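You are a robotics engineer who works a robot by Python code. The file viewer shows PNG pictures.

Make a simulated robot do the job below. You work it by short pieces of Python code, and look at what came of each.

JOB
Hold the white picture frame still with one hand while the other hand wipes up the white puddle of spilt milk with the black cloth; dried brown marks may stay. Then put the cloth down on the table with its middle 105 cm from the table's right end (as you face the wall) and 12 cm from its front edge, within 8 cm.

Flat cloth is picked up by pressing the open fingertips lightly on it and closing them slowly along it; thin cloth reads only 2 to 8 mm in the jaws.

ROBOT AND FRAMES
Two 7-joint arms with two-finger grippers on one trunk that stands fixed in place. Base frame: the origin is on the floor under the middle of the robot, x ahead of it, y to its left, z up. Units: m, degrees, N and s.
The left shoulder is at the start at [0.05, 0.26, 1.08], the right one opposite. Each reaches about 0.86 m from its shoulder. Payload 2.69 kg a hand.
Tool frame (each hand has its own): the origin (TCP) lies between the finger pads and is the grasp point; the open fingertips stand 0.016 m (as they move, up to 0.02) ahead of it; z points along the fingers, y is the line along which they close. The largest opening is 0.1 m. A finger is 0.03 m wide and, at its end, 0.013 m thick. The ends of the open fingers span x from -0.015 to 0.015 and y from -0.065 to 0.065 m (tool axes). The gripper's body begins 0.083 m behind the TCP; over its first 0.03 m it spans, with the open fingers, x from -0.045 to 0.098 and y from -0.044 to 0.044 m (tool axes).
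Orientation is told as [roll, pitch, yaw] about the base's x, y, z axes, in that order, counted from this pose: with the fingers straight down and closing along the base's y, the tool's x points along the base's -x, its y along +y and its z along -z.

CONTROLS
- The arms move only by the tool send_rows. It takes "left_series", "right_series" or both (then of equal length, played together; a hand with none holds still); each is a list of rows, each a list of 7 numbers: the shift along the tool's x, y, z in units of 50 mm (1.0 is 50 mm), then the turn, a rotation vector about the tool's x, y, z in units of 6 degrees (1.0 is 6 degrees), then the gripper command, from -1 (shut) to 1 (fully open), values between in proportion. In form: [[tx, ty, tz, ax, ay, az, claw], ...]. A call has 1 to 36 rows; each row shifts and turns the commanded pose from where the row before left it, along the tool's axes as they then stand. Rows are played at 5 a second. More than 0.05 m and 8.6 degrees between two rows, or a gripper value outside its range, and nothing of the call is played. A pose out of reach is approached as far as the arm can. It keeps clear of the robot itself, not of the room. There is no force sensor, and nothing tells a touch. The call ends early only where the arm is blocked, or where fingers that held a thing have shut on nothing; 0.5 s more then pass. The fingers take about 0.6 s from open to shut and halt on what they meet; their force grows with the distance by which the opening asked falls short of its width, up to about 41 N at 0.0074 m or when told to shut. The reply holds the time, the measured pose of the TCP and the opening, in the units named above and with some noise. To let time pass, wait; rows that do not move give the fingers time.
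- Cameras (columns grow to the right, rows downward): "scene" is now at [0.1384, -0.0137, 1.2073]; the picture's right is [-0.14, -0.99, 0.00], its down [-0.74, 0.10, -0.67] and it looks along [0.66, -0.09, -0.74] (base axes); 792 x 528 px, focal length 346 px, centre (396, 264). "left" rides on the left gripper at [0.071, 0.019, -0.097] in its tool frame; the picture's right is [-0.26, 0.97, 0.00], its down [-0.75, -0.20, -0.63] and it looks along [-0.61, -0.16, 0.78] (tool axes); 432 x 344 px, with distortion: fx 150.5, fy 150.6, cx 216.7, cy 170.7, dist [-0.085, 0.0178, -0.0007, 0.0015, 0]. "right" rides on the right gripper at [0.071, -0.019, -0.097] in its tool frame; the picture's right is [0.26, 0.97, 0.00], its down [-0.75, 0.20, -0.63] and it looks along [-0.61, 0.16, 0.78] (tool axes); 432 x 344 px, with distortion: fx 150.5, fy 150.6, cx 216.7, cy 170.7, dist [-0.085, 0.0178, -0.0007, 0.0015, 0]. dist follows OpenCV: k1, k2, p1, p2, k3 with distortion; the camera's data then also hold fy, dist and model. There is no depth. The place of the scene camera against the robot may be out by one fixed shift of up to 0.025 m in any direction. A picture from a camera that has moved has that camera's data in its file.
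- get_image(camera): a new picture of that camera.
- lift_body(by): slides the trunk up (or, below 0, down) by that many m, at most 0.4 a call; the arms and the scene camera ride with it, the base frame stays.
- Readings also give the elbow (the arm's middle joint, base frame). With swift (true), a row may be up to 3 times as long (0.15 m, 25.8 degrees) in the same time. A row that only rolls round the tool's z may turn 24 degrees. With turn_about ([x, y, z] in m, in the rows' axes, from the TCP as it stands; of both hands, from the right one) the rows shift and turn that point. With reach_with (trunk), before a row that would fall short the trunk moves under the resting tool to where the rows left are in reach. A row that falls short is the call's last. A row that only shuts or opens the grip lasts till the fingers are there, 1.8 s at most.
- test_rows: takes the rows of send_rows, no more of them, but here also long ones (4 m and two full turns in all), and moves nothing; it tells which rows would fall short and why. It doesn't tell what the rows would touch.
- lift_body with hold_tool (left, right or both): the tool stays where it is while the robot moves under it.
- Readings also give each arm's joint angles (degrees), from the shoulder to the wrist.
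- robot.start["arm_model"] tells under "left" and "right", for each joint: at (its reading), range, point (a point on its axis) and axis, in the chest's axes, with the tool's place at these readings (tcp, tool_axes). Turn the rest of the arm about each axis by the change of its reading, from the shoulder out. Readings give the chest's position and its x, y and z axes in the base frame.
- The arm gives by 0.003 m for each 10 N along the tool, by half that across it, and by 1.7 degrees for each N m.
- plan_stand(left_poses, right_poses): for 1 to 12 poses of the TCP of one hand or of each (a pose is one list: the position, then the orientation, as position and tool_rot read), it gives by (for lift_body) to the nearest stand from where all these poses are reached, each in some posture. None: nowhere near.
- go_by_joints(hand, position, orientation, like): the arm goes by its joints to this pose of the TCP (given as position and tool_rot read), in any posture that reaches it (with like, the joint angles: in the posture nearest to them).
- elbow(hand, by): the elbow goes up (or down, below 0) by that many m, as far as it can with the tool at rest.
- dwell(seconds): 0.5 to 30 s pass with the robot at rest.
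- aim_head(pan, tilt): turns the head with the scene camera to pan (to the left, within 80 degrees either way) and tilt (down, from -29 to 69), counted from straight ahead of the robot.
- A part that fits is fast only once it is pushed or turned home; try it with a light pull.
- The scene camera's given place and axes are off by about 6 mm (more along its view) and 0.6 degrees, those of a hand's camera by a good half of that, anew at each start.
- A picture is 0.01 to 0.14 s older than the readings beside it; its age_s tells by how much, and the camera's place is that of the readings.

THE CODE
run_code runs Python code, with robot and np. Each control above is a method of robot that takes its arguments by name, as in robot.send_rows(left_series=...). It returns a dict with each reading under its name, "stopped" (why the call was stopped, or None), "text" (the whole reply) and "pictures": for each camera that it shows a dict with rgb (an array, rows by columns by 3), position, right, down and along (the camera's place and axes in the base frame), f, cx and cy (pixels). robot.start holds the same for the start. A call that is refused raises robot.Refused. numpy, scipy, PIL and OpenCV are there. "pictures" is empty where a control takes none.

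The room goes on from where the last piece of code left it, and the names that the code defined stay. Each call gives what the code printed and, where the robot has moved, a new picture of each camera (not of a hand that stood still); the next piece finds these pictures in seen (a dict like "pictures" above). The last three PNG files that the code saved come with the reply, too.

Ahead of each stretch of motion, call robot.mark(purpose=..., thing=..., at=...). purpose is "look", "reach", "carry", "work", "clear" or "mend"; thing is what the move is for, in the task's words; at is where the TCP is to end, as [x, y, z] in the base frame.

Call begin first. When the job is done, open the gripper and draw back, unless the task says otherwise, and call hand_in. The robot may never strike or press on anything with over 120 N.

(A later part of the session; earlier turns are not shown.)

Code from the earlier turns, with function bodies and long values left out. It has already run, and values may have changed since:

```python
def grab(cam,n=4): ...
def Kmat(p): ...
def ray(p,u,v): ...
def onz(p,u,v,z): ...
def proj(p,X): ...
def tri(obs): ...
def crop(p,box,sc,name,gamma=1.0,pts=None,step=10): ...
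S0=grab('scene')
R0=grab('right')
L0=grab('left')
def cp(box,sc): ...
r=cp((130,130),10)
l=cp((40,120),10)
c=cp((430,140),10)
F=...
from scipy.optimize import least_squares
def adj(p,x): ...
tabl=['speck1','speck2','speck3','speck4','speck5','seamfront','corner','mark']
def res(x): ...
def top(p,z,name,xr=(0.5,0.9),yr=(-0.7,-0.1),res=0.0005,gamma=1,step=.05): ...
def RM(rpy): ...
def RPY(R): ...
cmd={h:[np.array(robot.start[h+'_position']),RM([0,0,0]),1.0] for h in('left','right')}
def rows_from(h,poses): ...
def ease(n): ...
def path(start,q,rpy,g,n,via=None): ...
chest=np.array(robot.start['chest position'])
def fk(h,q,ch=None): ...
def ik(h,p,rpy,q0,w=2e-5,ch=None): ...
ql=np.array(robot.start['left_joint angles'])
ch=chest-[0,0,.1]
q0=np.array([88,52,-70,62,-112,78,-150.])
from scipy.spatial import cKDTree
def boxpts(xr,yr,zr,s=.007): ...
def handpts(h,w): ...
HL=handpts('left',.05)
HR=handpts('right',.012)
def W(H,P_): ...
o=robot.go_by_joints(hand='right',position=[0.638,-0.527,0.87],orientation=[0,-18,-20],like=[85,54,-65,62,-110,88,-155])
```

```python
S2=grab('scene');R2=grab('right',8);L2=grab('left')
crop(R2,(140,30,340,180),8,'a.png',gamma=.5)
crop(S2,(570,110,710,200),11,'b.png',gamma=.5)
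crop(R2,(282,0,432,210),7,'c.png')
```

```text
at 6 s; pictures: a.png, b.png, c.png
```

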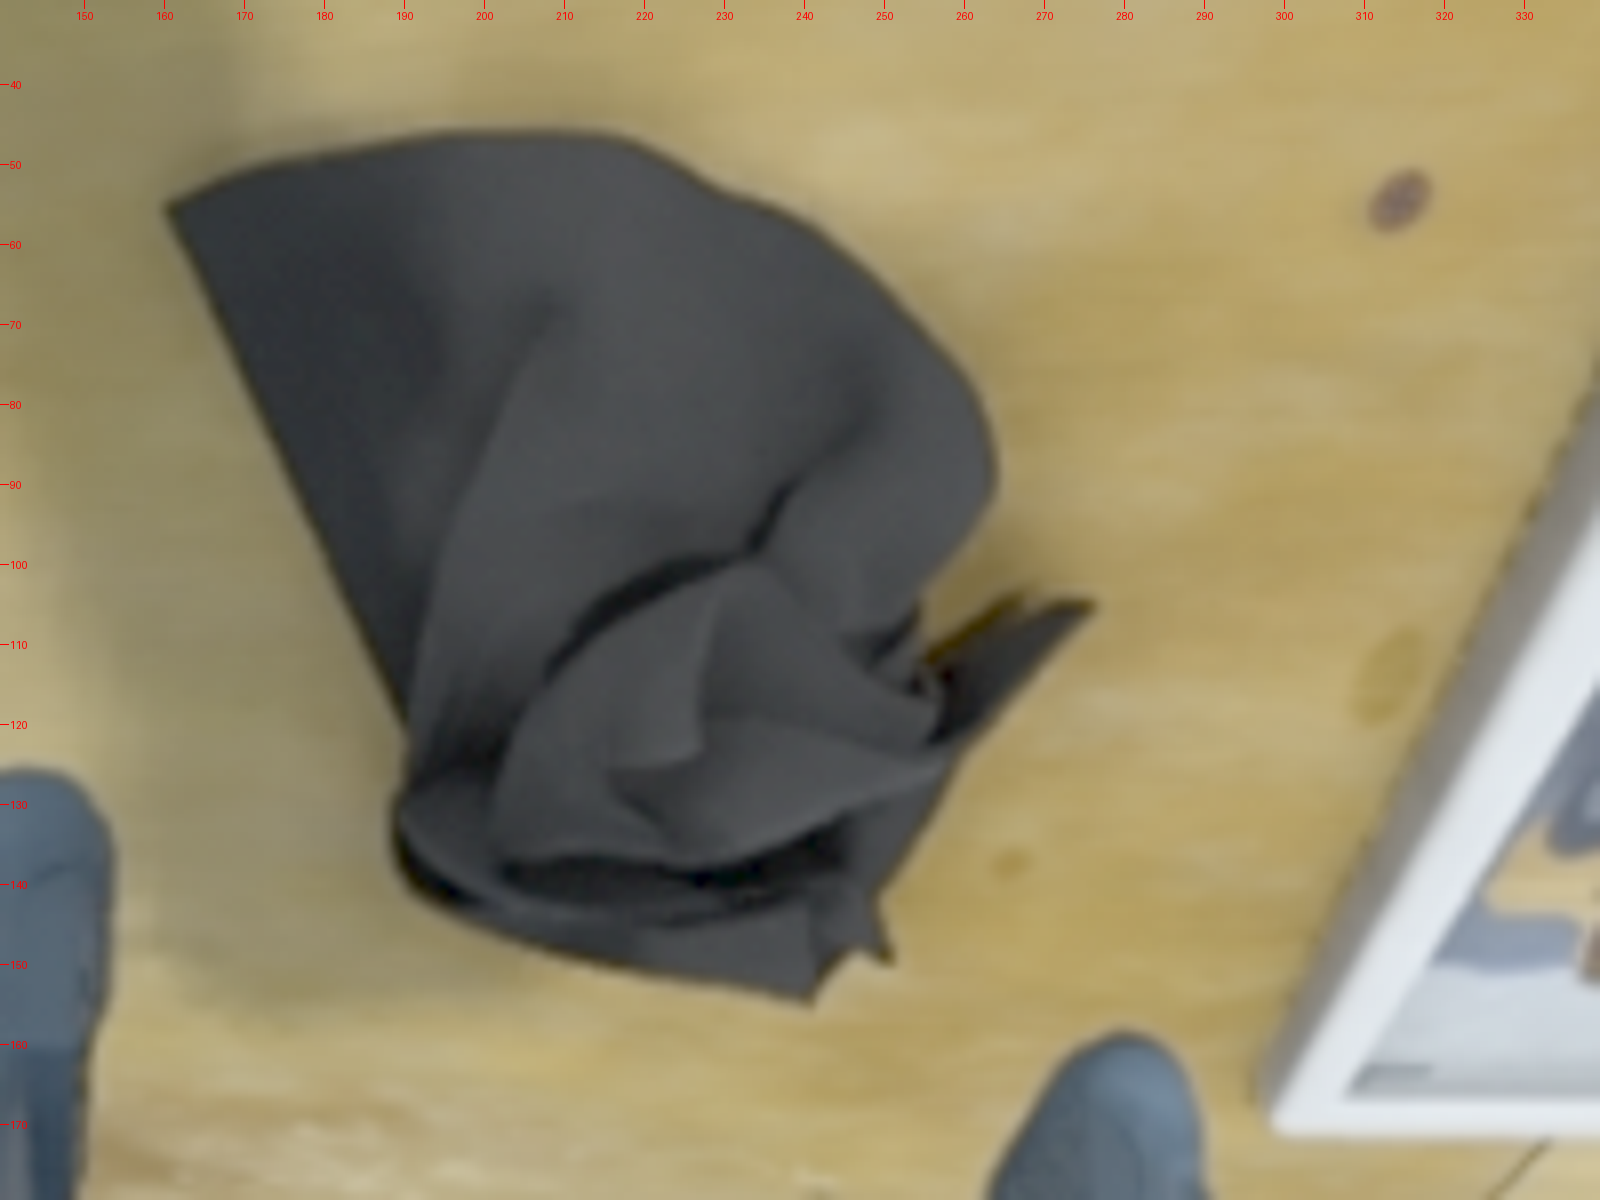

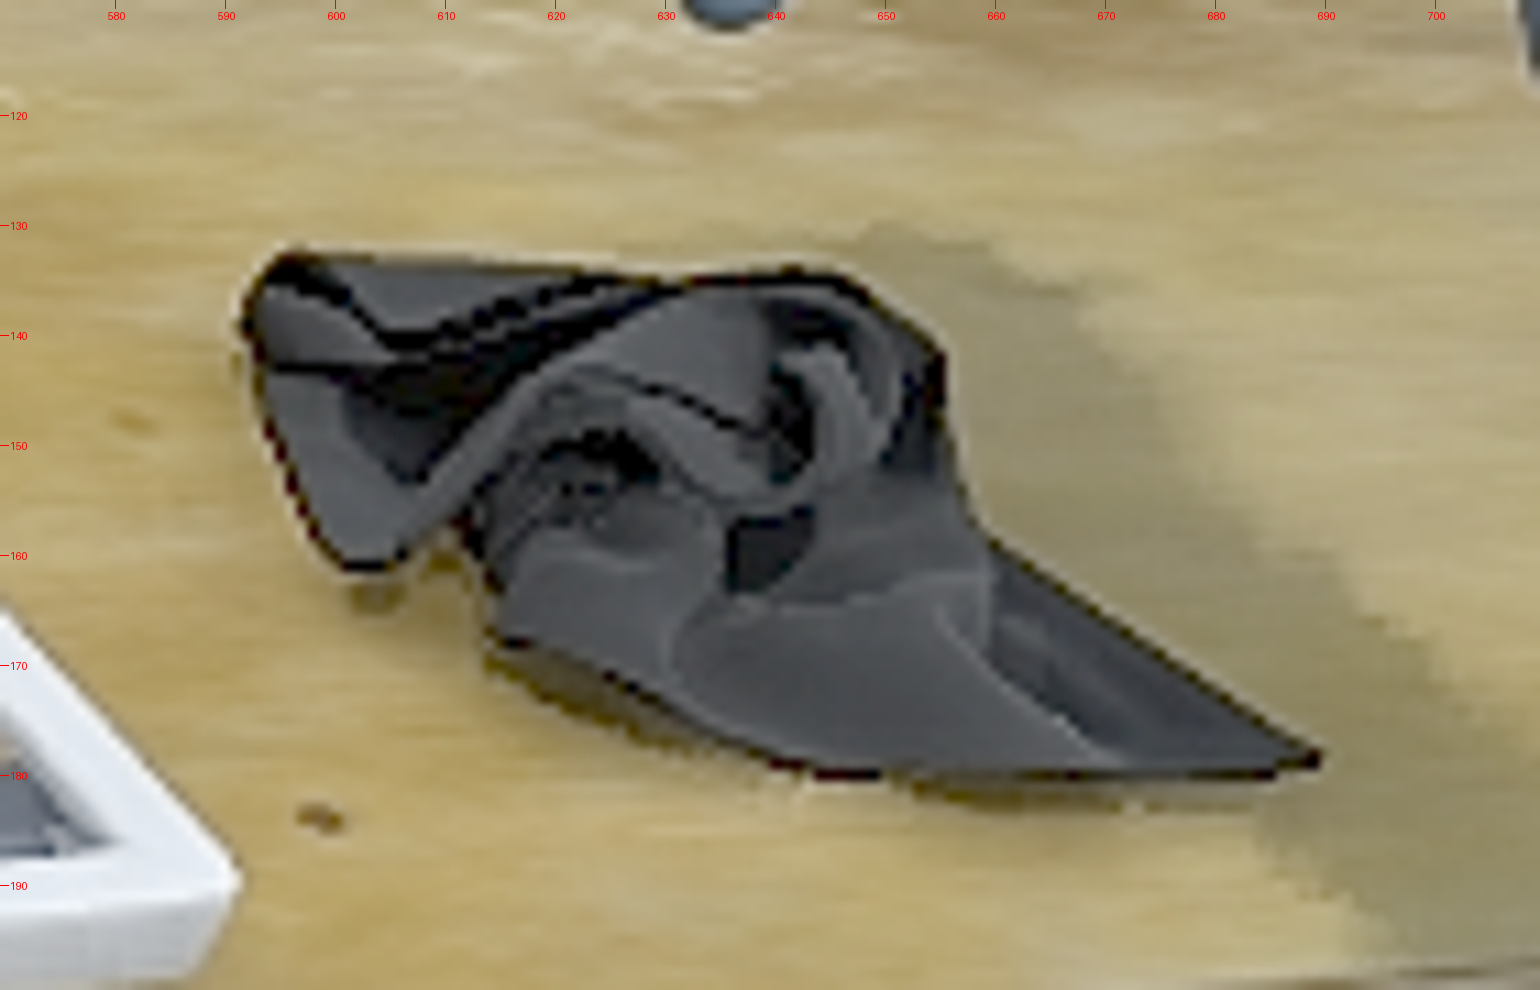

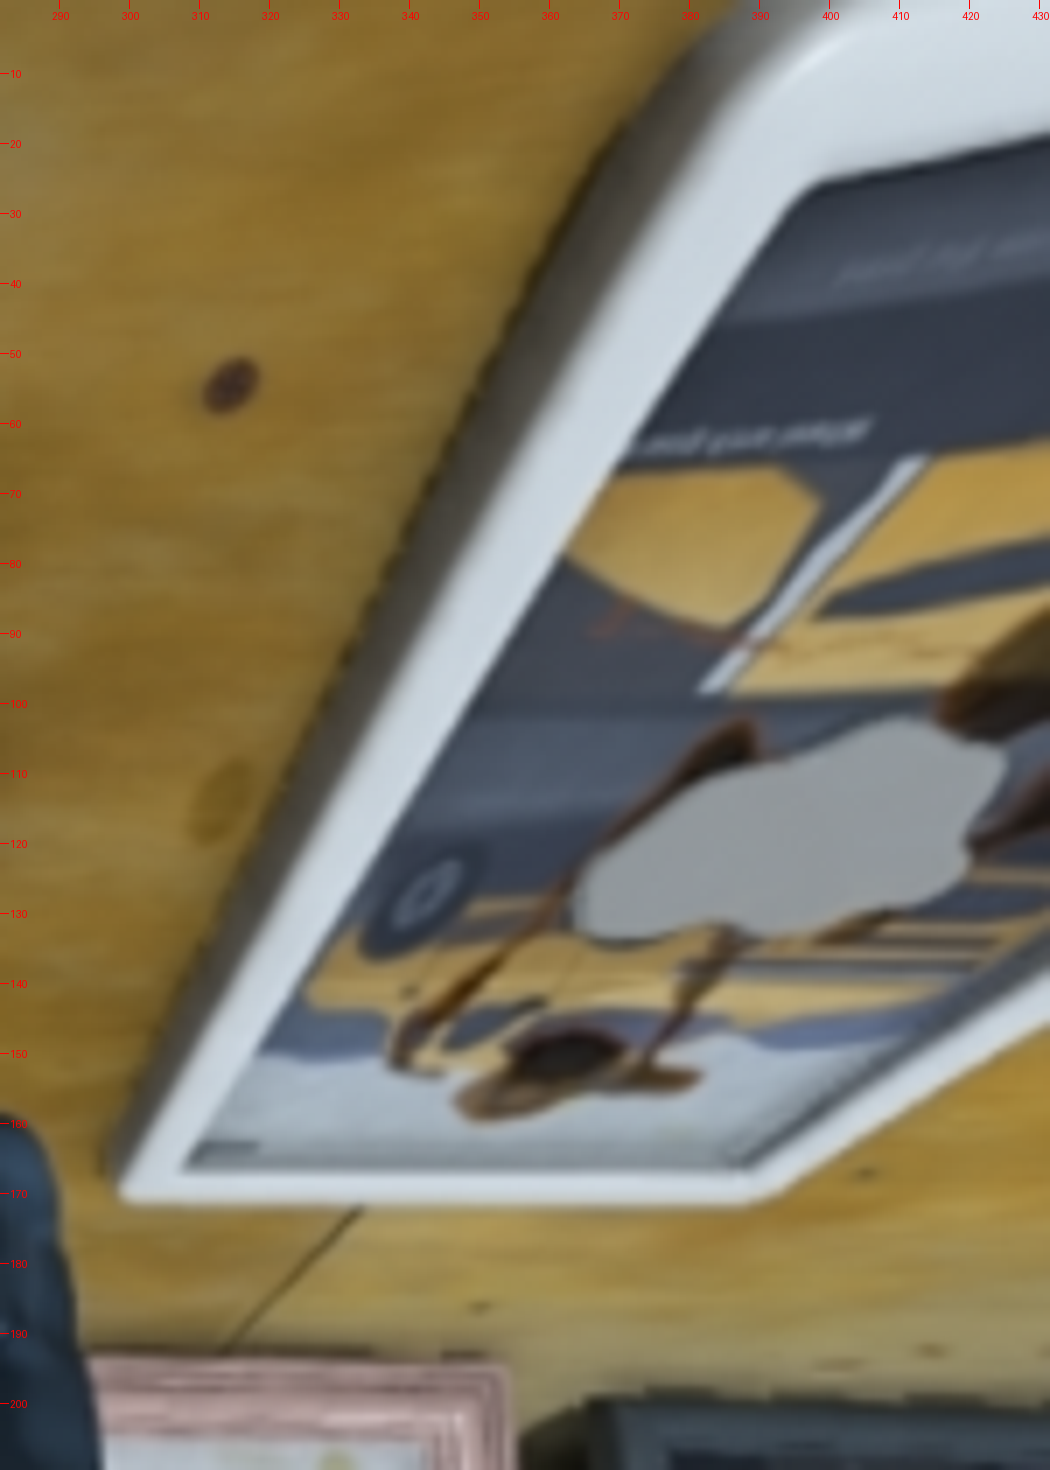

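```python
ra=cp((140,30),8);sb=cp((570,110),11);rc=cp((282,0),7)
V={'R0':R0,'L0':L0,'S0':S0,'R2':R2,'S2':S2}
OB={k:{n:q for n,q in zip(('R0','L0','S0'),v) if q is not None} for k,v in F.items()}
OB['speck1'].update(R2=rc(231,386),S2=sb(321,819))
OB['speck4'].update(R2=rc(866,1173));OB['speck5'].update(R2=rc(480,1307))
OB['in_NR'].update(R2=rc(805,185));OB['in_FR'].update(R2=rc(178,1173));OB['in_FL'].update(R2=rc(755,1174))
OB['clothtip'].update(R2=ra(163,205),S2=sb(1326,758))
OB['mark2']={'R2':ra(1011,864),'S2':sb(130,421),'S0':c(1337,497)};tabl.append('mark2')
OB['g_wheel']={'R2':rc(425,896),'S0':c(944,588),'R0':r(781,528)}
OB['g_bar1']={'R2':rc(915,458),'S0':c(992,850),'R0':r(897,383),'L0':l(727,432)}
OB['g_bar2']={'R2':rc(706,692),'S0':c(925,738),'R0':r(883,462)}
OB['g_tip']={'R2':rc(705,1077),'S0':c(430,458),'R0':r(986,682)}
OB['g_spot']={'R2':rc(566,1056),'S0':c(620,467),'R0':r(899,650)}
def adjc(p,x):
    M=np.stack([p['right'],p['down'],p['along']],1);return adj(p,np.r_[M@x[:3],M@x[3:6]])
def BA():
    names=list(OB);vs=list(V);nv=len(vs);b=21+3*nv
    def res(x):
        cams={n:adjc(p,x[6*'RLS'.index(n[0]):][:6]) for n,p in V.items()}
        for i,n in enumerate(vs):cams[n]['position']=cams[n]['position']+x[21+3*i:24+3*i]
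        out=list(x[21:b]/.0005)
        for j,k in enumerate(names):
            X=x[b+3*j:b+3+3*j]
            for n,q in OB[k].items(): out+=list((proj(cams[n],X)[0]-q)/(0.35 if k.startswith('speck') else 0.6))
            if k in tabl: out.append((X[2]-x[18])/0.0003)
            if k[:3] in('in_','out'): out.append((X[2]-x[19])/0.0007)
            if k[:2]=='g_': out.append((X[2]-x[20])/0.0003)
        for i,(a,c_) in enumerate(((.003,.35),(.003,.35),(.015,.6))):
            out+=list(x[6*i:6*i+3]/a)+list(x[6*i+3:6*i+6]/np.radians(c_))
        return np.array(out)
    x0=np.r_[np.zeros(18),.753,.768,.764,np.zeros(3*nv),np.concatenate([tri([(V[n],*q) for n,q in OB[k].items()])[0] for k in names])]
    so=least_squares(res,x0,x_scale=0.01);x=so.x;sd=np.sqrt(np.diag(np.linalg.inv(so.jac.T@so.jac)))
    print(so.cost,len(so.fun)-len(x),x[:18].reshape(3,6),'z',x[18:21],sd[18:21])
    return {c_:x[6*i:6*i+6] for i,c_ in enumerate('RLS')},{k:x[b+3*j:b+3+3*j] for j,k in enumerate(names)},x[18:21]
CAL,PT,ZZ=BA()
for k in PT:print(k,PT[k])
R2a=adjc(R2,CAL['R']);S2a=adjc(S2,CAL['S'])
for n,a,b in [('farcorner',(812,1006),(290,252)),('leftcorner',(1098,603),(345,572)),('foldfront',(745,562),(745,505)),('foldtop',(495,855),(820,295)),('pit',(610,770),(775,345)),('ridge',(700,865),(700,293))]:
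    print(n,tri([(R2a,*ra(*a)),(S2a,*sb(*b))]))
top(R2a,.775,'a.png',xr=(.55,.8),yr=(-.65,-.42),res=.0003,gamma=.5,step=.02);top(S2a,.775,'b.png',xr=(.55,.8),yr=(-.65,-.42),res=.0003,gamma=.5,step=.02)
```

```text
21.103721420467533 99 [[-0.001   0.0007  0.0008  0.0037  0.0013 -0.0065]
 [ 0.0009 -0.      0.0002  0.0047  0.005   0.0016]
 [-0.0038 -0.0054  0.0124  0.0029  0.0058 -0.0003]] z [0.7515 0.7665 0.7607] [0.0028 0.0028 0.0028]
speck1 [ 0.6024 -0.4333  0.7516]
speck2 [ 0.5518 -0.2798  0.7515]
speck3 [ 0.8151 -0.4307  0.7515]
speck4 [ 0.7982 -0.1744  0.7515]
speck5 [ 0.8816 -0.2311  0.7515]
seamfront [ 0.5446 -0.3046  0.7515]
in_NR [ 0.581  -0.3828  0.7665]
in_NL [ 0.5765 -0.2333  0.7665]
in_FL [ 0.7791 -0.2282  0.7666]
in_FR [ 0.7824 -0.3787  0.7664]
out_NR [ 0.5671 -0.3962  0.7666]
out_NL [ 0.5622 -0.22    0.7665]
out_FL [ 0.7926 -0.216   0.7664]
out_FR [ 0.7965 -0.3911  0.7665]
pinkdot [ 0.9343 -0.2658  0.7915]
corner [ 1.048  -1.1039  0.7515]
mark [ 0.5997 -0.7552  0.7515]
clothtip [ 0.5911 -0.5965  0.7562]
mark2 [ 0.7211 -0.4644  0.7515]
g_wheel [ 0.6916 -0.3608  0.7606]
g_bar1 [ 0.6128 -0.3381  0.7605]
g_bar2 [ 0.6471 -0.3379  0.7605]
g_tip [ 0.7466 -0.2638  0.7608]
g_spot [ 0.7384 -0.303   0.7609]
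farcorner (array([ 0.7503, -0.5047,  0.7654]), [0.0003, 0.0003])
leftcorner (array([ 0.6545, -0.4625,  0.7613]), [0.0001, 0.0001])
foldfront (array([ 0.6389, -0.5171,  0.7767]), [0.0021, 0.0021])
foldtop (array([ 0.6918, -0.5629,  0.7814]), [0.0026, 0.0026])
pit (array([ 0.6708, -0.5391,  0.7848]), [0.003, 0.003])
ridge (array([ 0.6808, -0.5258,  0.7926]), [0.0002, 0.0002])
at 6 s; pictures: a.png, b.png
```

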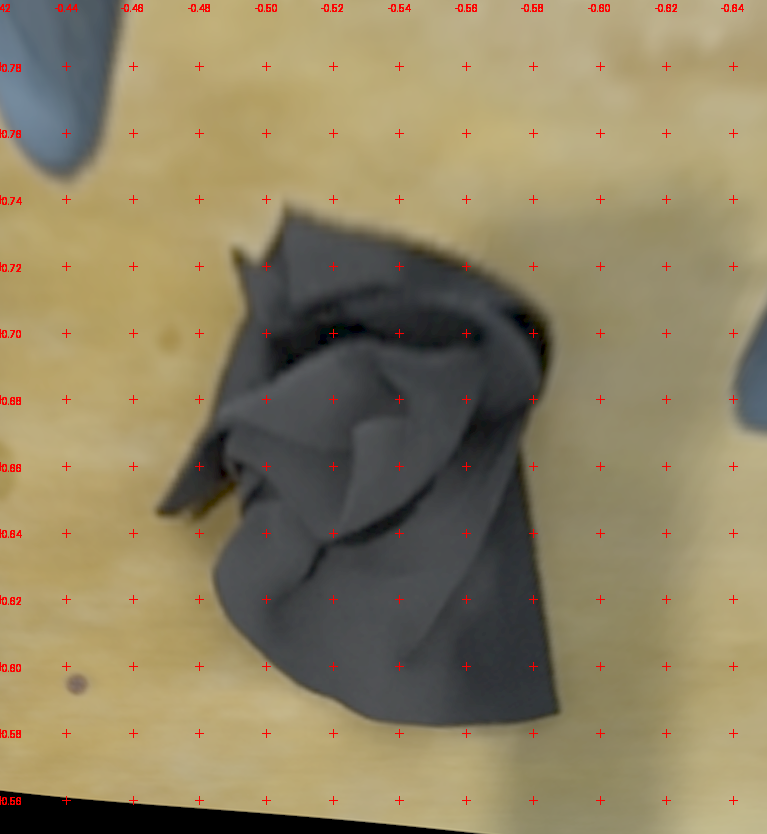

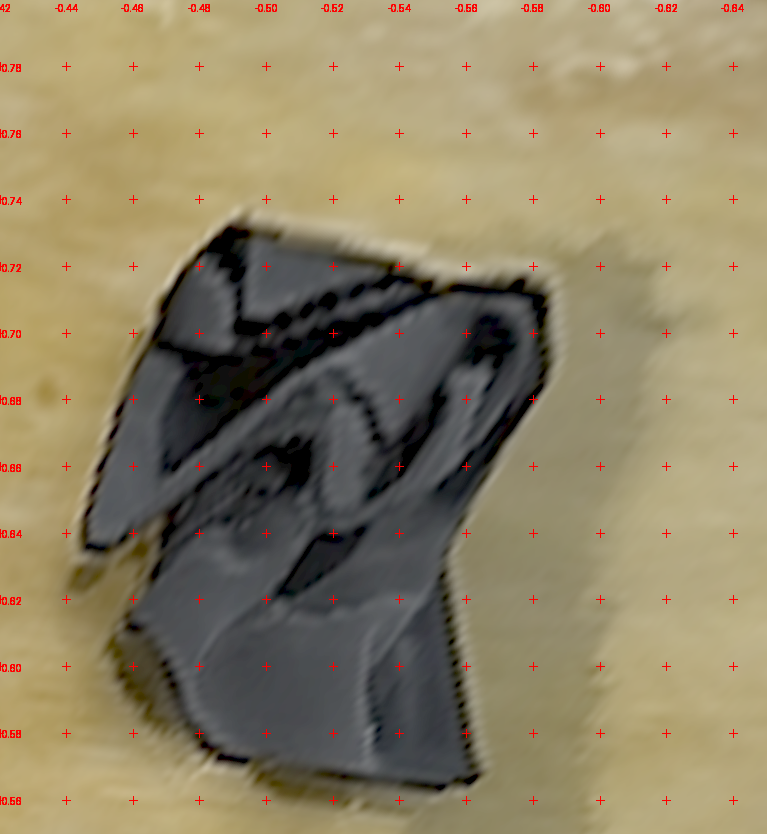

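```python
cmd['right']=[np.array([0.638,-0.5275,0.8703]),RM([0,-18,-20]),1.0]
cmd['left']=[np.array([0.513,0.022,0.9282]),RM([0,0,0]),1.0]
def play(left=None,right=None,test=False):
    n=max(len(left or []),len(right or []));kw={};PP={}
    for h,ps in(('left',left),('right',right)):
        if ps: ps=ps+[ps[-1]]*(n-len(ps));PP[h]=ps;kw[h+'_series']=rows_from(h,ps)
    if test: t=robot.test_rows(**kw);print(t['text']);return t
    o=robot.send_rows(**kw)
    for h in PP: cmd[h]=list(PP[h][-1])
    print('stopped:',o['stopped'],'t',o['time_s'])
    for h in('left','right'):
        print(h,o[h+'_position'],o[h+'_tool_rot'],o[h+'_grip_width'],'cmd',cmd[h][0],RPY(cmd[h][1]).round(1),'q',o[h+'_joint angles'])
    if o['stopped']:print(o['text'])
    return o
pr=path(cmd['right'],[0.668,-0.531,0.780],None,1,7)
pr+=[[pr[-1][0],pr[-1][1],g] for g in(.7,.4,.1,-.2,-.5,-.75,-1)]
play(right=pr,test=True)
robot.mark(purpose='reach',thing='black cloth',at=[0.668,-0.531,0.78])
o=play(right=pr)
```

```text
every row is in reach
stopped: None t 33.5
left [0.5134, 0.0219, 0.9279] [0.1, 0.1, 0.0] 0.0999 cmd [0.513  0.022  0.9282] [0. 0. 0.] q [92.5, 7.1, -65.9, 74.2, 85.6, -114.2, 66.7]
right [0.6678, -0.5295, 0.7809] [0.0, -18.0, -20.0] 0.0065 cmd [ 0.668 -0.531  0.78 ] [  0. -18. -20.] q [79.7, 45.8, -66.7, 47.2, -111.9, 79.5, -160.8]
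at 34 s; pictures: scene, right
```

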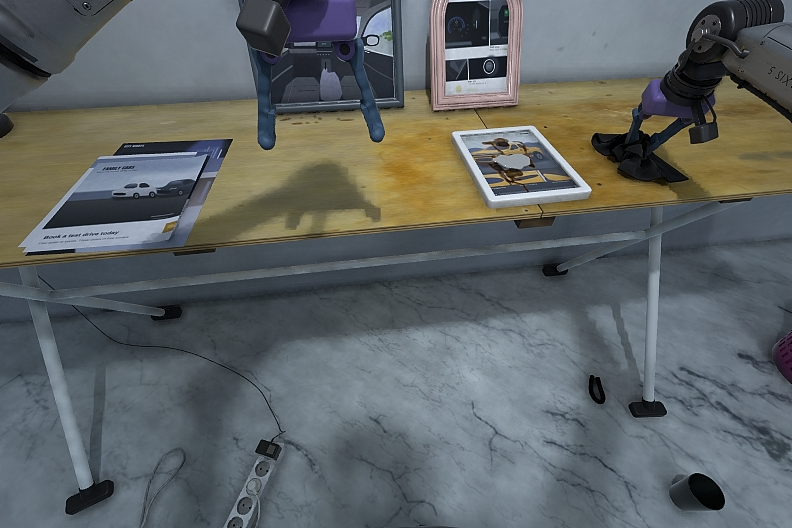

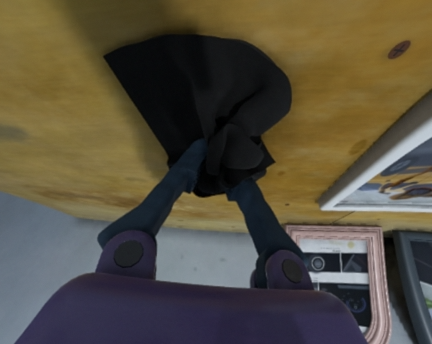

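```python
pl=path(cmd['left'],[0.580,-0.2345,0.822],[0,-45,-47],-0.4,15,via=[[0.56,-0.18,0.90]])
pr=path(cmd['right'],[0.668,-0.48,0.885],[6,-17,-15],-1,15,via=[[0.664,-0.53,0.86]])
t=play(pl,pr,test=True)
if 'every row' in t['text']:
    robot.mark(purpose='reach',thing='white picture frame (left hand), while the right lifts the black cloth',at=[0.583,-0.238,0.787])
    o=play(pl,pr)
```

```text
every row is in reach
stopped: None t 36.8
left [0.5795, -0.2356, 0.821] [0.1, -44.7, -47.0] 0.0307 cmd [ 0.58   -0.2345  0.822 ] [  0. -45. -47.] q [85.9, -12.4, -86.3, 60.4, 61.6, -52.6, 33.1]
right [0.6684, -0.4798, 0.8845] [5.9, -17.0, -15.0] 0.0065 cmd [ 0.668 -0.48   0.885] [  6. -17. -15.] q [89.0, 44.2, -63.9, 49.4, -107.0, 90.6, -163.6]
at 37 s; pictures: scene, right, left
```

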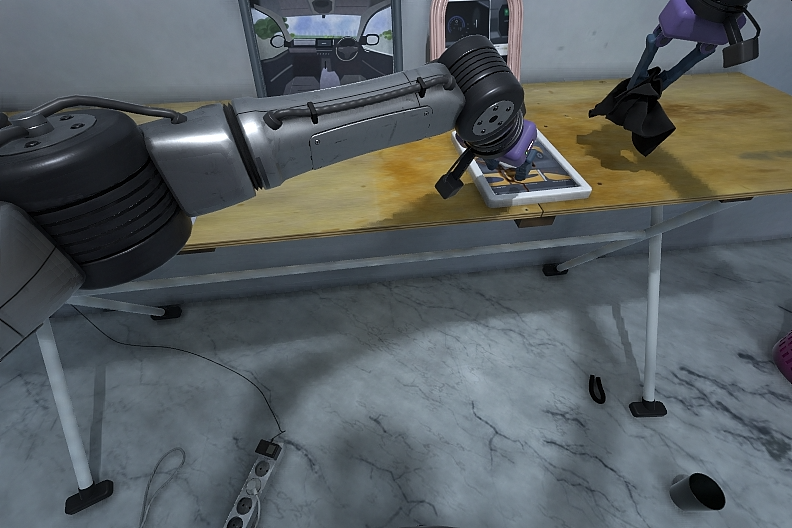

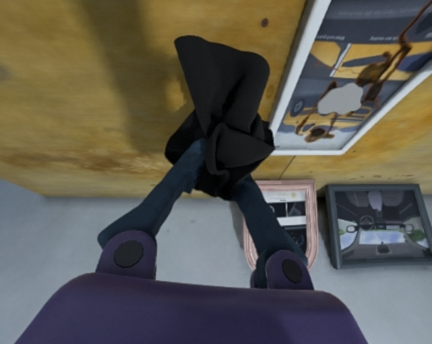

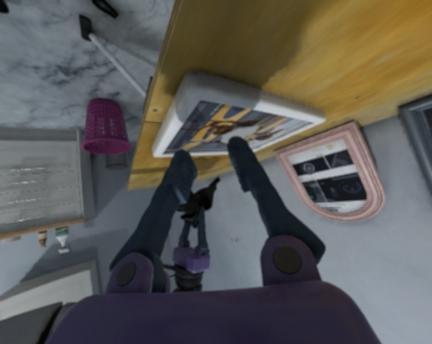

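```python
S3,R3,L3=seen['scene'],seen['right'],seen['left']
L3a=adjc(L3,CAL['L']);R3a=adjc(R3,CAL['R']);S3a=adjc(S3,CAL['S'])
pp=np.array([PT[k] for k in PT if k!='clothtip'])
crop(L3,(130,55,340,230),7,'a.png',gamma=.8,pts=proj(L3a,pp))
tcp,RR,_=cmd['right']
crop(S3,(570,20,720,170),8,'b.png',gamma=.5,pts=proj(S3a,[tcp,tcp+RR@[.015,0,.02],tcp+RR@[-.015,0,.02]]))
crop(R3,(250,0,432,170),8,'c.png',pts=proj(R3a,pp))
```

```text
at 37 s; pictures: a.png, b.png, c.png
```

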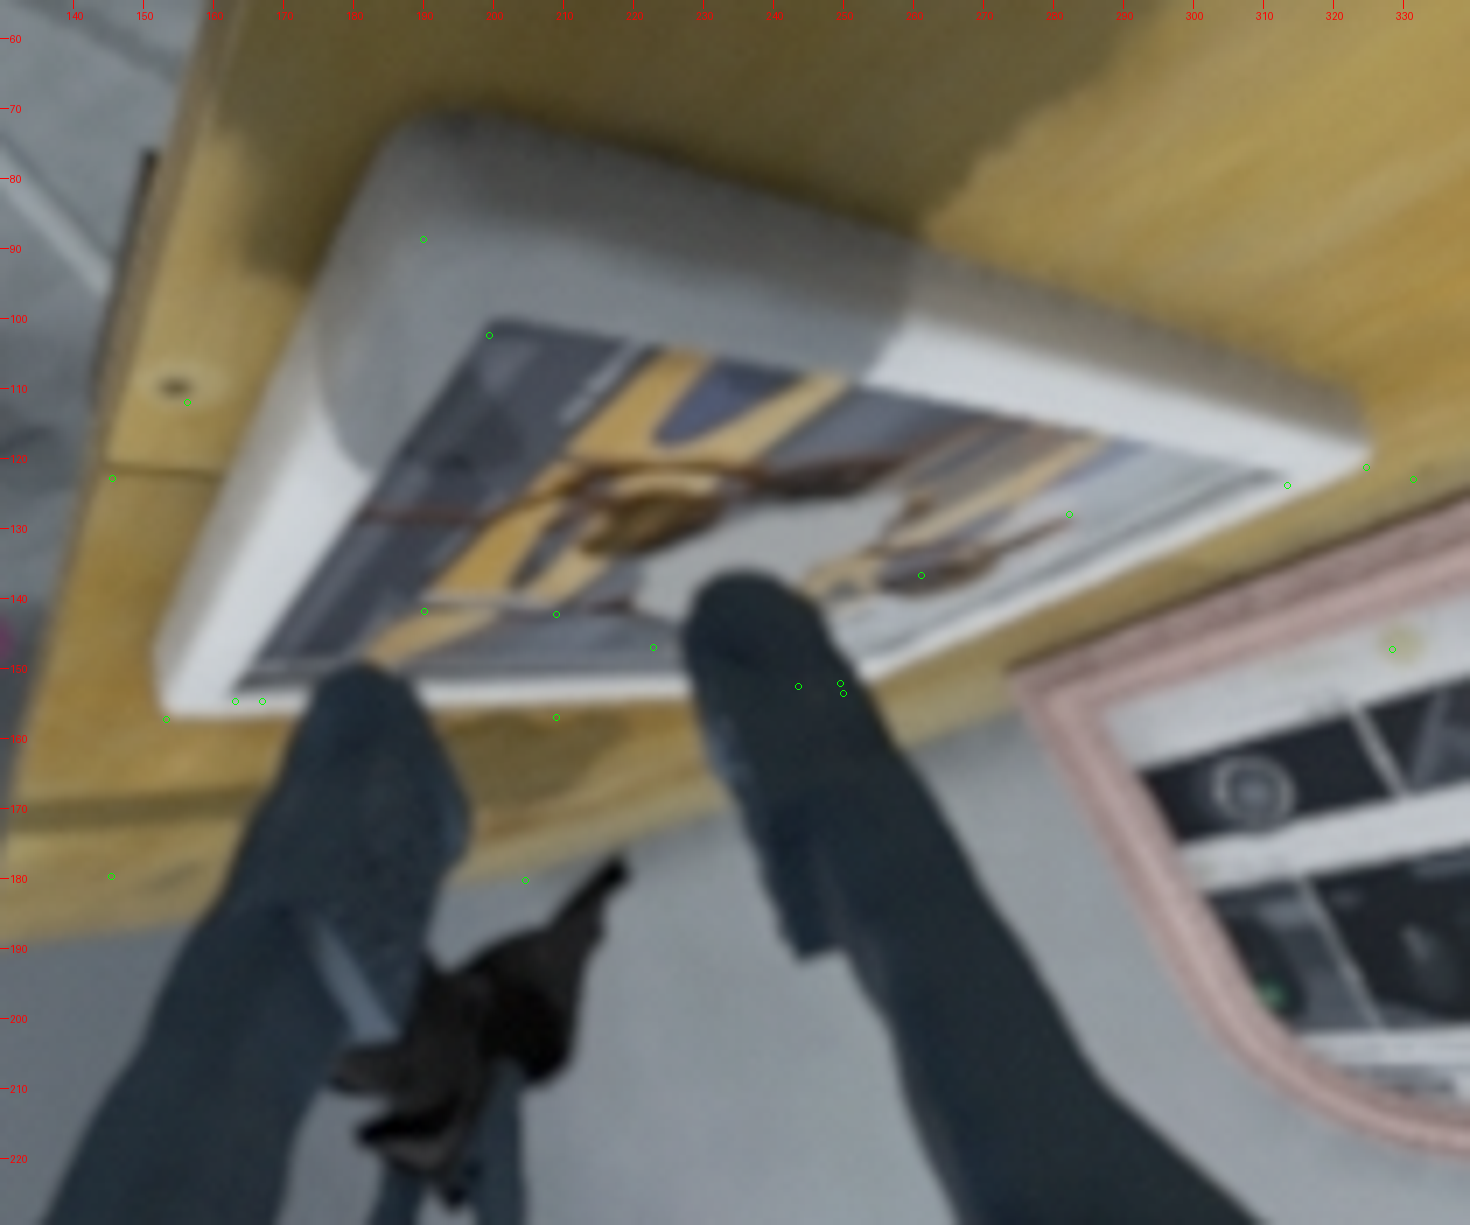

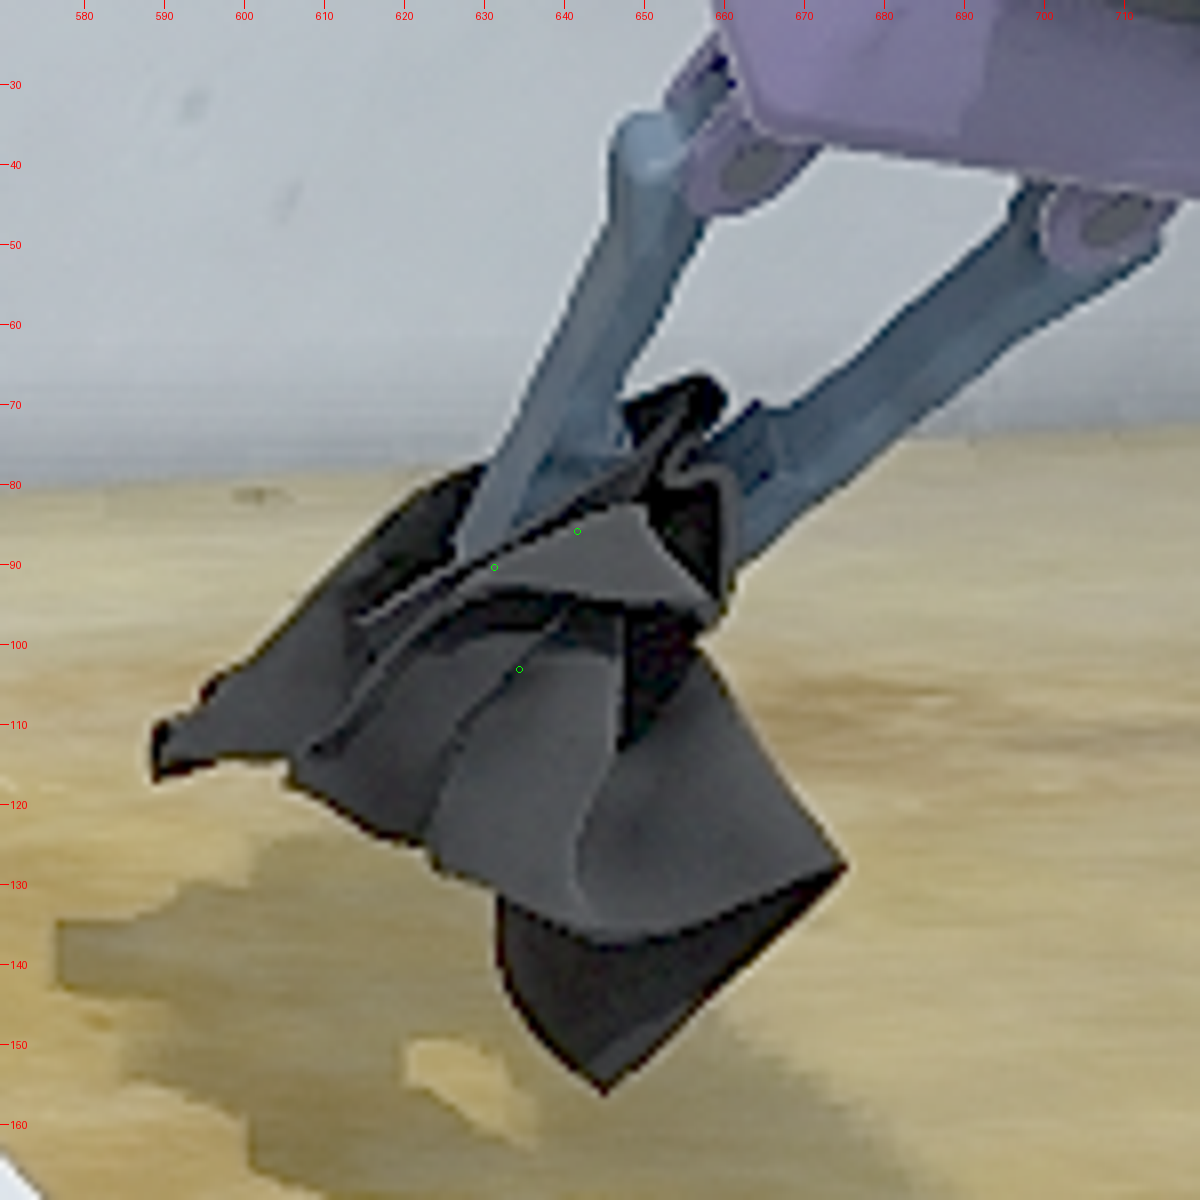

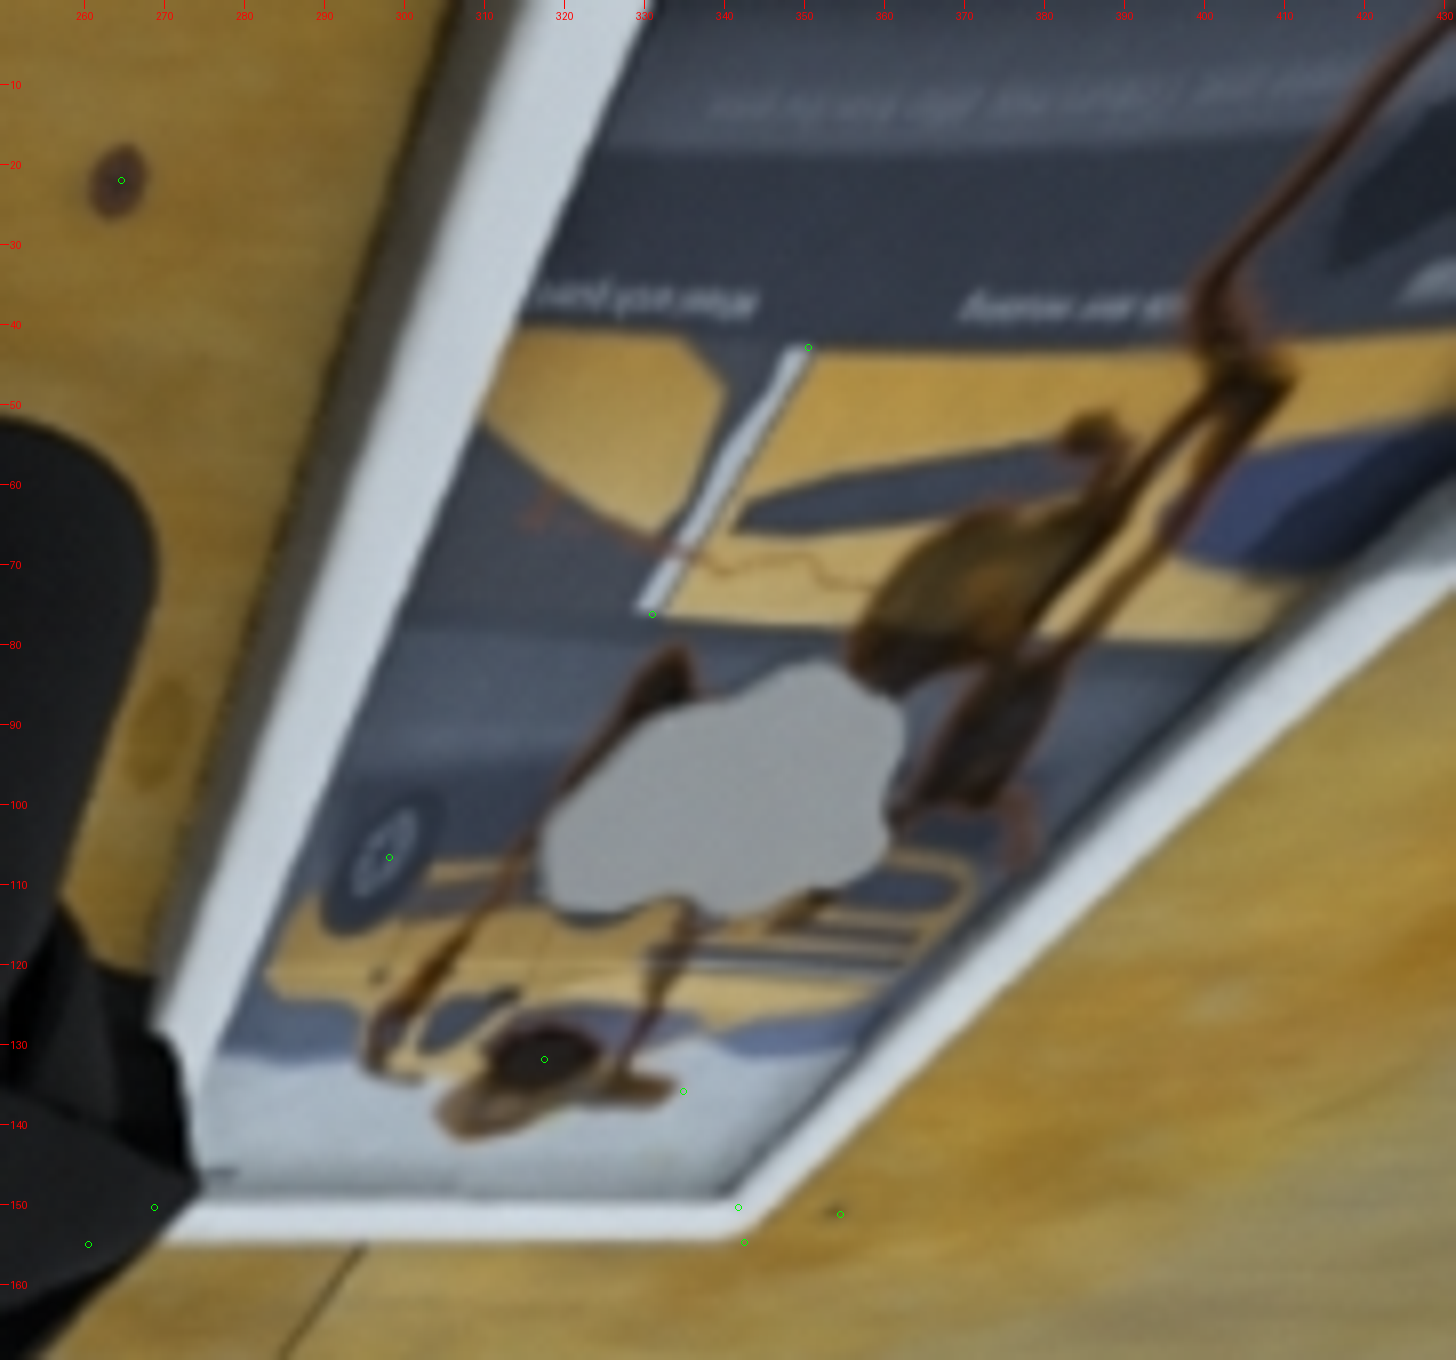

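```python
la=cp((130,55),7);r3=cp((250,0),8);s3=cp((570,20),8)
V.update(L3=L3,R3=R3)
for k,q in dict(speck2=(175,386),seamfront=(103,465),in_NL=(490,318),in_NR=(226,694),in_FL=(1295,473),g_bar1=(420,597),g_tip=(1075,515),pinkdot=(1400,645)).items():OB[k]['L3']=la(*q)
for k,q in dict(speck1=(118,182),g_bar1=(800,346),g_bar2=(645,612),g_wheel=(383,852),g_spot=(543,1057),g_tip=(678,1088),in_FL=(735,1203),speck4=(835,1211)).items():OB[k]['R3']=r3(*q)
CAL,PT,ZZ=BA()
for k in ('in_NL','out_NL','in_NR','out_NR','in_FL','out_FL','seamfront','corner'):print(k,PT[k])
L3a=adjc(L3,CAL['L']);R3a=adjc(R3,CAL['R']);S3a=adjc(S3,CAL['S'])
PUD=np.array([onz(R3a,*r3(*q),ZZ[2]) for q in[(820,660),(900,705),(905,750),(885,805),(888,855),(850,885),(730,917),(680,895),(590,913),(545,885),(545,815),(640,720),(730,697)]])
print(PUD)
print('near tip',tri([(S3a,*s3(847,866)),(R3a,174,40)]),'far low tip',tri([(S3a,*s3(152,765)),(L3a,*la(620,860))]),tri([(S3a,*s3(605,1095)),(R3a,174,40)]))
top(R3a,ZZ[2],'a.png',xr=(.55,.81),yr=(-.41,-.2),res=.0003,step=.02)
```

```text
27.869518810575002 131 [[ 0.0006  0.0007  0.0017  0.0038  0.001  -0.0073]
 [ 0.0028 -0.0013  0.0021  0.0042  0.0052  0.0004]
 [-0.0063 -0.0042  0.0132  0.0031  0.006  -0.0007]] z [0.7495 0.7645 0.7588] [0.0019 0.0019 0.0019]
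in_NL [ 0.5781 -0.2315  0.7647]
out_NL [ 0.563  -0.218   0.7645]
in_NR [ 0.5818 -0.3811  0.7645]
out_NR [ 0.5681 -0.3947  0.7646]
in_FL [ 0.7803 -0.2261  0.7644]
out_FL [ 0.7938 -0.214   0.7645]
seamfront [ 0.5456 -0.3028  0.7495]
corner [ 1.0512 -1.1048  0.7495]
[[ 0.6533 -0.3025  0.7588]
 [ 0.6596 -0.2825  0.7588]
 [ 0.6672 -0.275   0.7588]
 [ 0.6774 -0.2701  0.7588]
 [ 0.6871 -0.261   0.7588]
 [ 0.6938 -0.2635  0.7588]
 [ 0.7022 -0.2831  0.7588]
 [ 0.6979 -0.2969  0.7588]
 [ 0.7029 -0.3127  0.7588]
 [ 0.6973 -0.3255  0.7588]
 [ 0.6831 -0.3337  0.7588]
 [ 0.6649 -0.3269  0.7588]
 [ 0.6602 -0.3136  0.7588]]
near tip (array([ 0.5952, -0.5053,  0.8491]), [0.0, 0.0]) far low tip (array([ 0.7356, -0.4582,  0.8077]), [0.0001, 0.0001]) (array([ 0.6163, -0.5146,  0.7845]), [0.0067, 0.0067])
at 37 s; pictures: a.png
```

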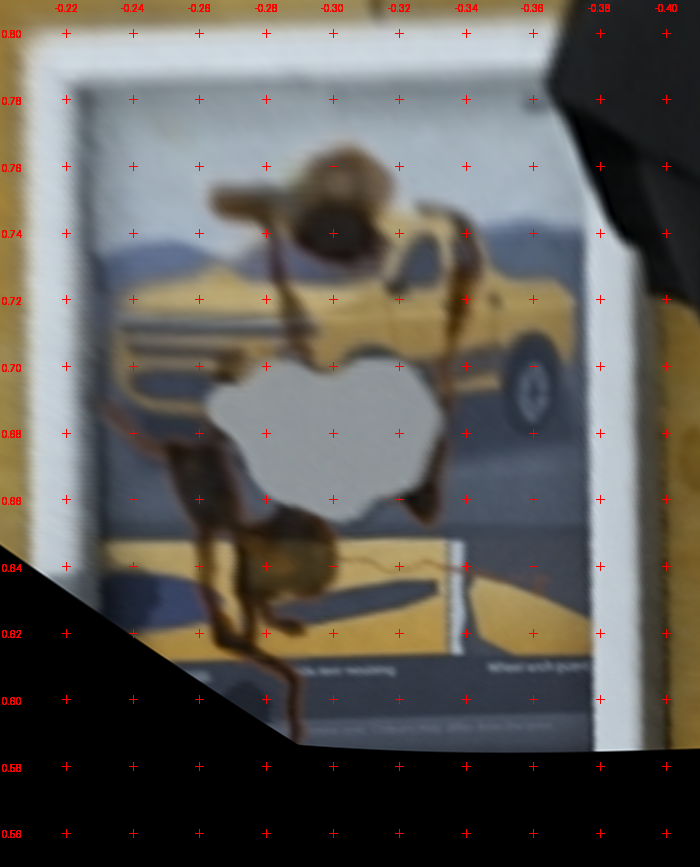

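```python
robot.mark(purpose='work',thing='white picture frame (hold it still)',at=[0.5846,-0.237,0.7835])
o=play(left=path(cmd['left'],[0.5846,-0.2368,0.7835],None,-0.4,7))
L4a=adjc(seen['left'] if 'left' not in o['pictures'] else o['pictures']['left'],CAL['L'])
print(o['pictures'].keys())
L4=grab('left',1);L4a=adjc(L4,CAL['L'])
pp=np.array([PT[k] for k in PT if k!='clothtip'])
crop(L4,(130,90,350,230),7,'a.png',gamma=.8,pts=proj(L4a,pp))
```

```text
stopped: None t 38.8
left [0.5839, -0.2357, 0.7869] [-0.2, -45.1, -46.8] 0.0307 cmd [ 0.5846 -0.2368  0.7835] [  0. -45. -47.] q [82.2, -13.0, -87.7, 58.4, 59.0, -49.3, 32.8]
right [0.6669, -0.4802, 0.8847] [5.9, -17.0, -15.0] 0.0065 cmd [ 0.668 -0.48   0.885] [  6. -17. -15.] q [89.0, 44.3, -63.9, 49.4, -107.0, 90.6, -163.6]
dict_keys([])
at 39 s; pictures: scene, left, a.png
```

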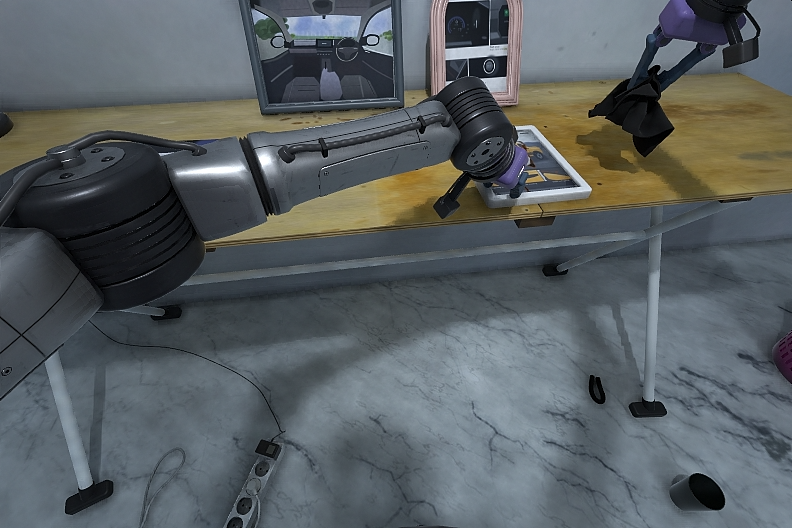

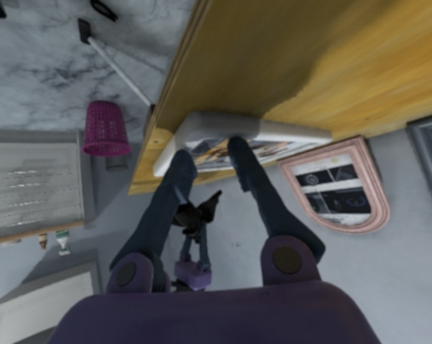

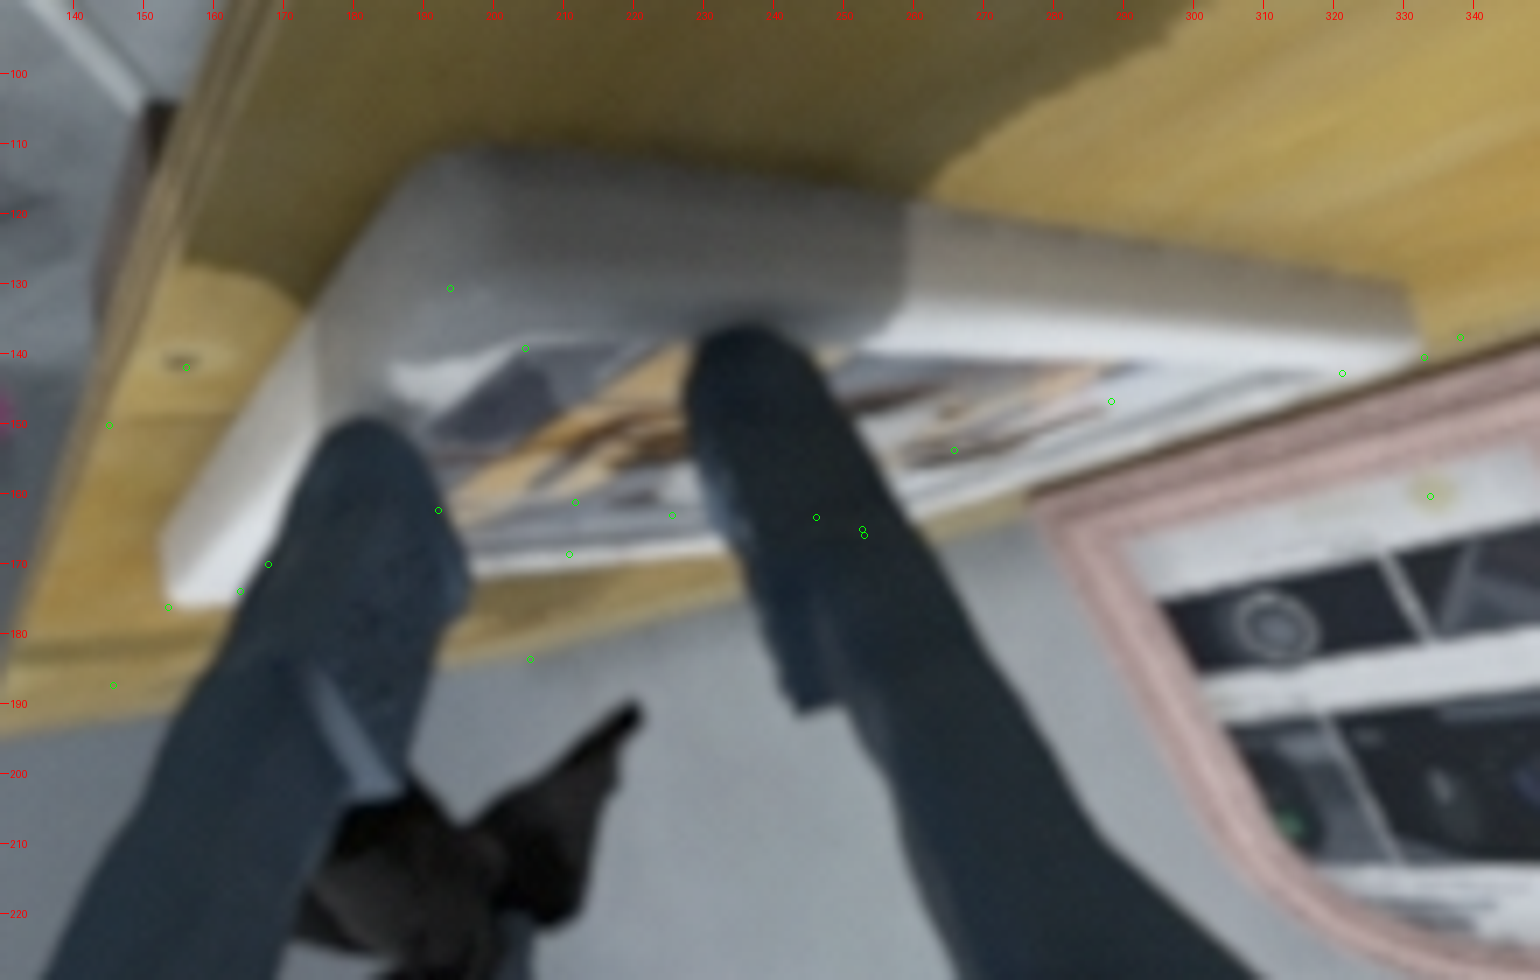

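```python
WO=[14,-16,-6]
pr=path(cmd['right'],[0.675,-0.335,0.789],WO,-1,13,via=[[0.672,-0.35,0.90],[0.675,-0.335,0.88]])
ext=pr+[[np.array([x_,y_,0.785]),RM(WO),-1] for x_,y_ in[(.70,-.345),(.645,-.335),(.70,-.31),(.645,-.30),(.70,-.285),(.652,-.28),(.70,-.265),(.67,-.262)]]
t=play(right=ext,test=True)
A=W(handpts('left',.03),[0.584,-0.236,0.787,0,-45,-47]);T=cKDTree(A)
print([round(T.query(W(HR,[*p,*WO]))[0].min(),3) for p,_,_ in ext[-9:]], ik('right',np.array([.70,-.345,.785]),WO,np.array(o['right_joint angles']),ch=ch))
if 'every row' in t['text']:
    robot.mark(purpose='carry',thing='black cloth to the puddle of milk',at=[0.675,-0.335,0.789])
    o=play(right=pr)
```

```text
every row is in reach
[np.float64(0.083), np.float64(0.09), np.float64(0.062), np.float64(0.062), np.float64(0.038), np.float64(0.046), np.float64(0.028), np.float64(0.035), np.float64(0.02)] (array([  78.0828,   34.989 ,  -62.3501,   50.9115, -102.2029,   80.156 ,
       -164.203 ]), np.float64(1.2206698131760561e-06))
stopped: None t 42.4
left [0.5839, -0.2358, 0.7868] [-0.3, -45.1, -46.9] 0.0307 cmd [ 0.5846 -0.2368  0.7835] [  0. -45. -47.] q [82.2, -13.0, -87.6, 58.4, 59.0, -49.3, 32.8]
right [0.6742, -0.3351, 0.7887] [13.8, -16.0, -6.1] 0.006 cmd [ 0.675 -0.335  0.789] [ 14. -16.  -6.] q [76.5, 39.9, -63.2, 62.1, -101.6, 80.6, -157.6]
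at 43 s; pictures: scene, right
```

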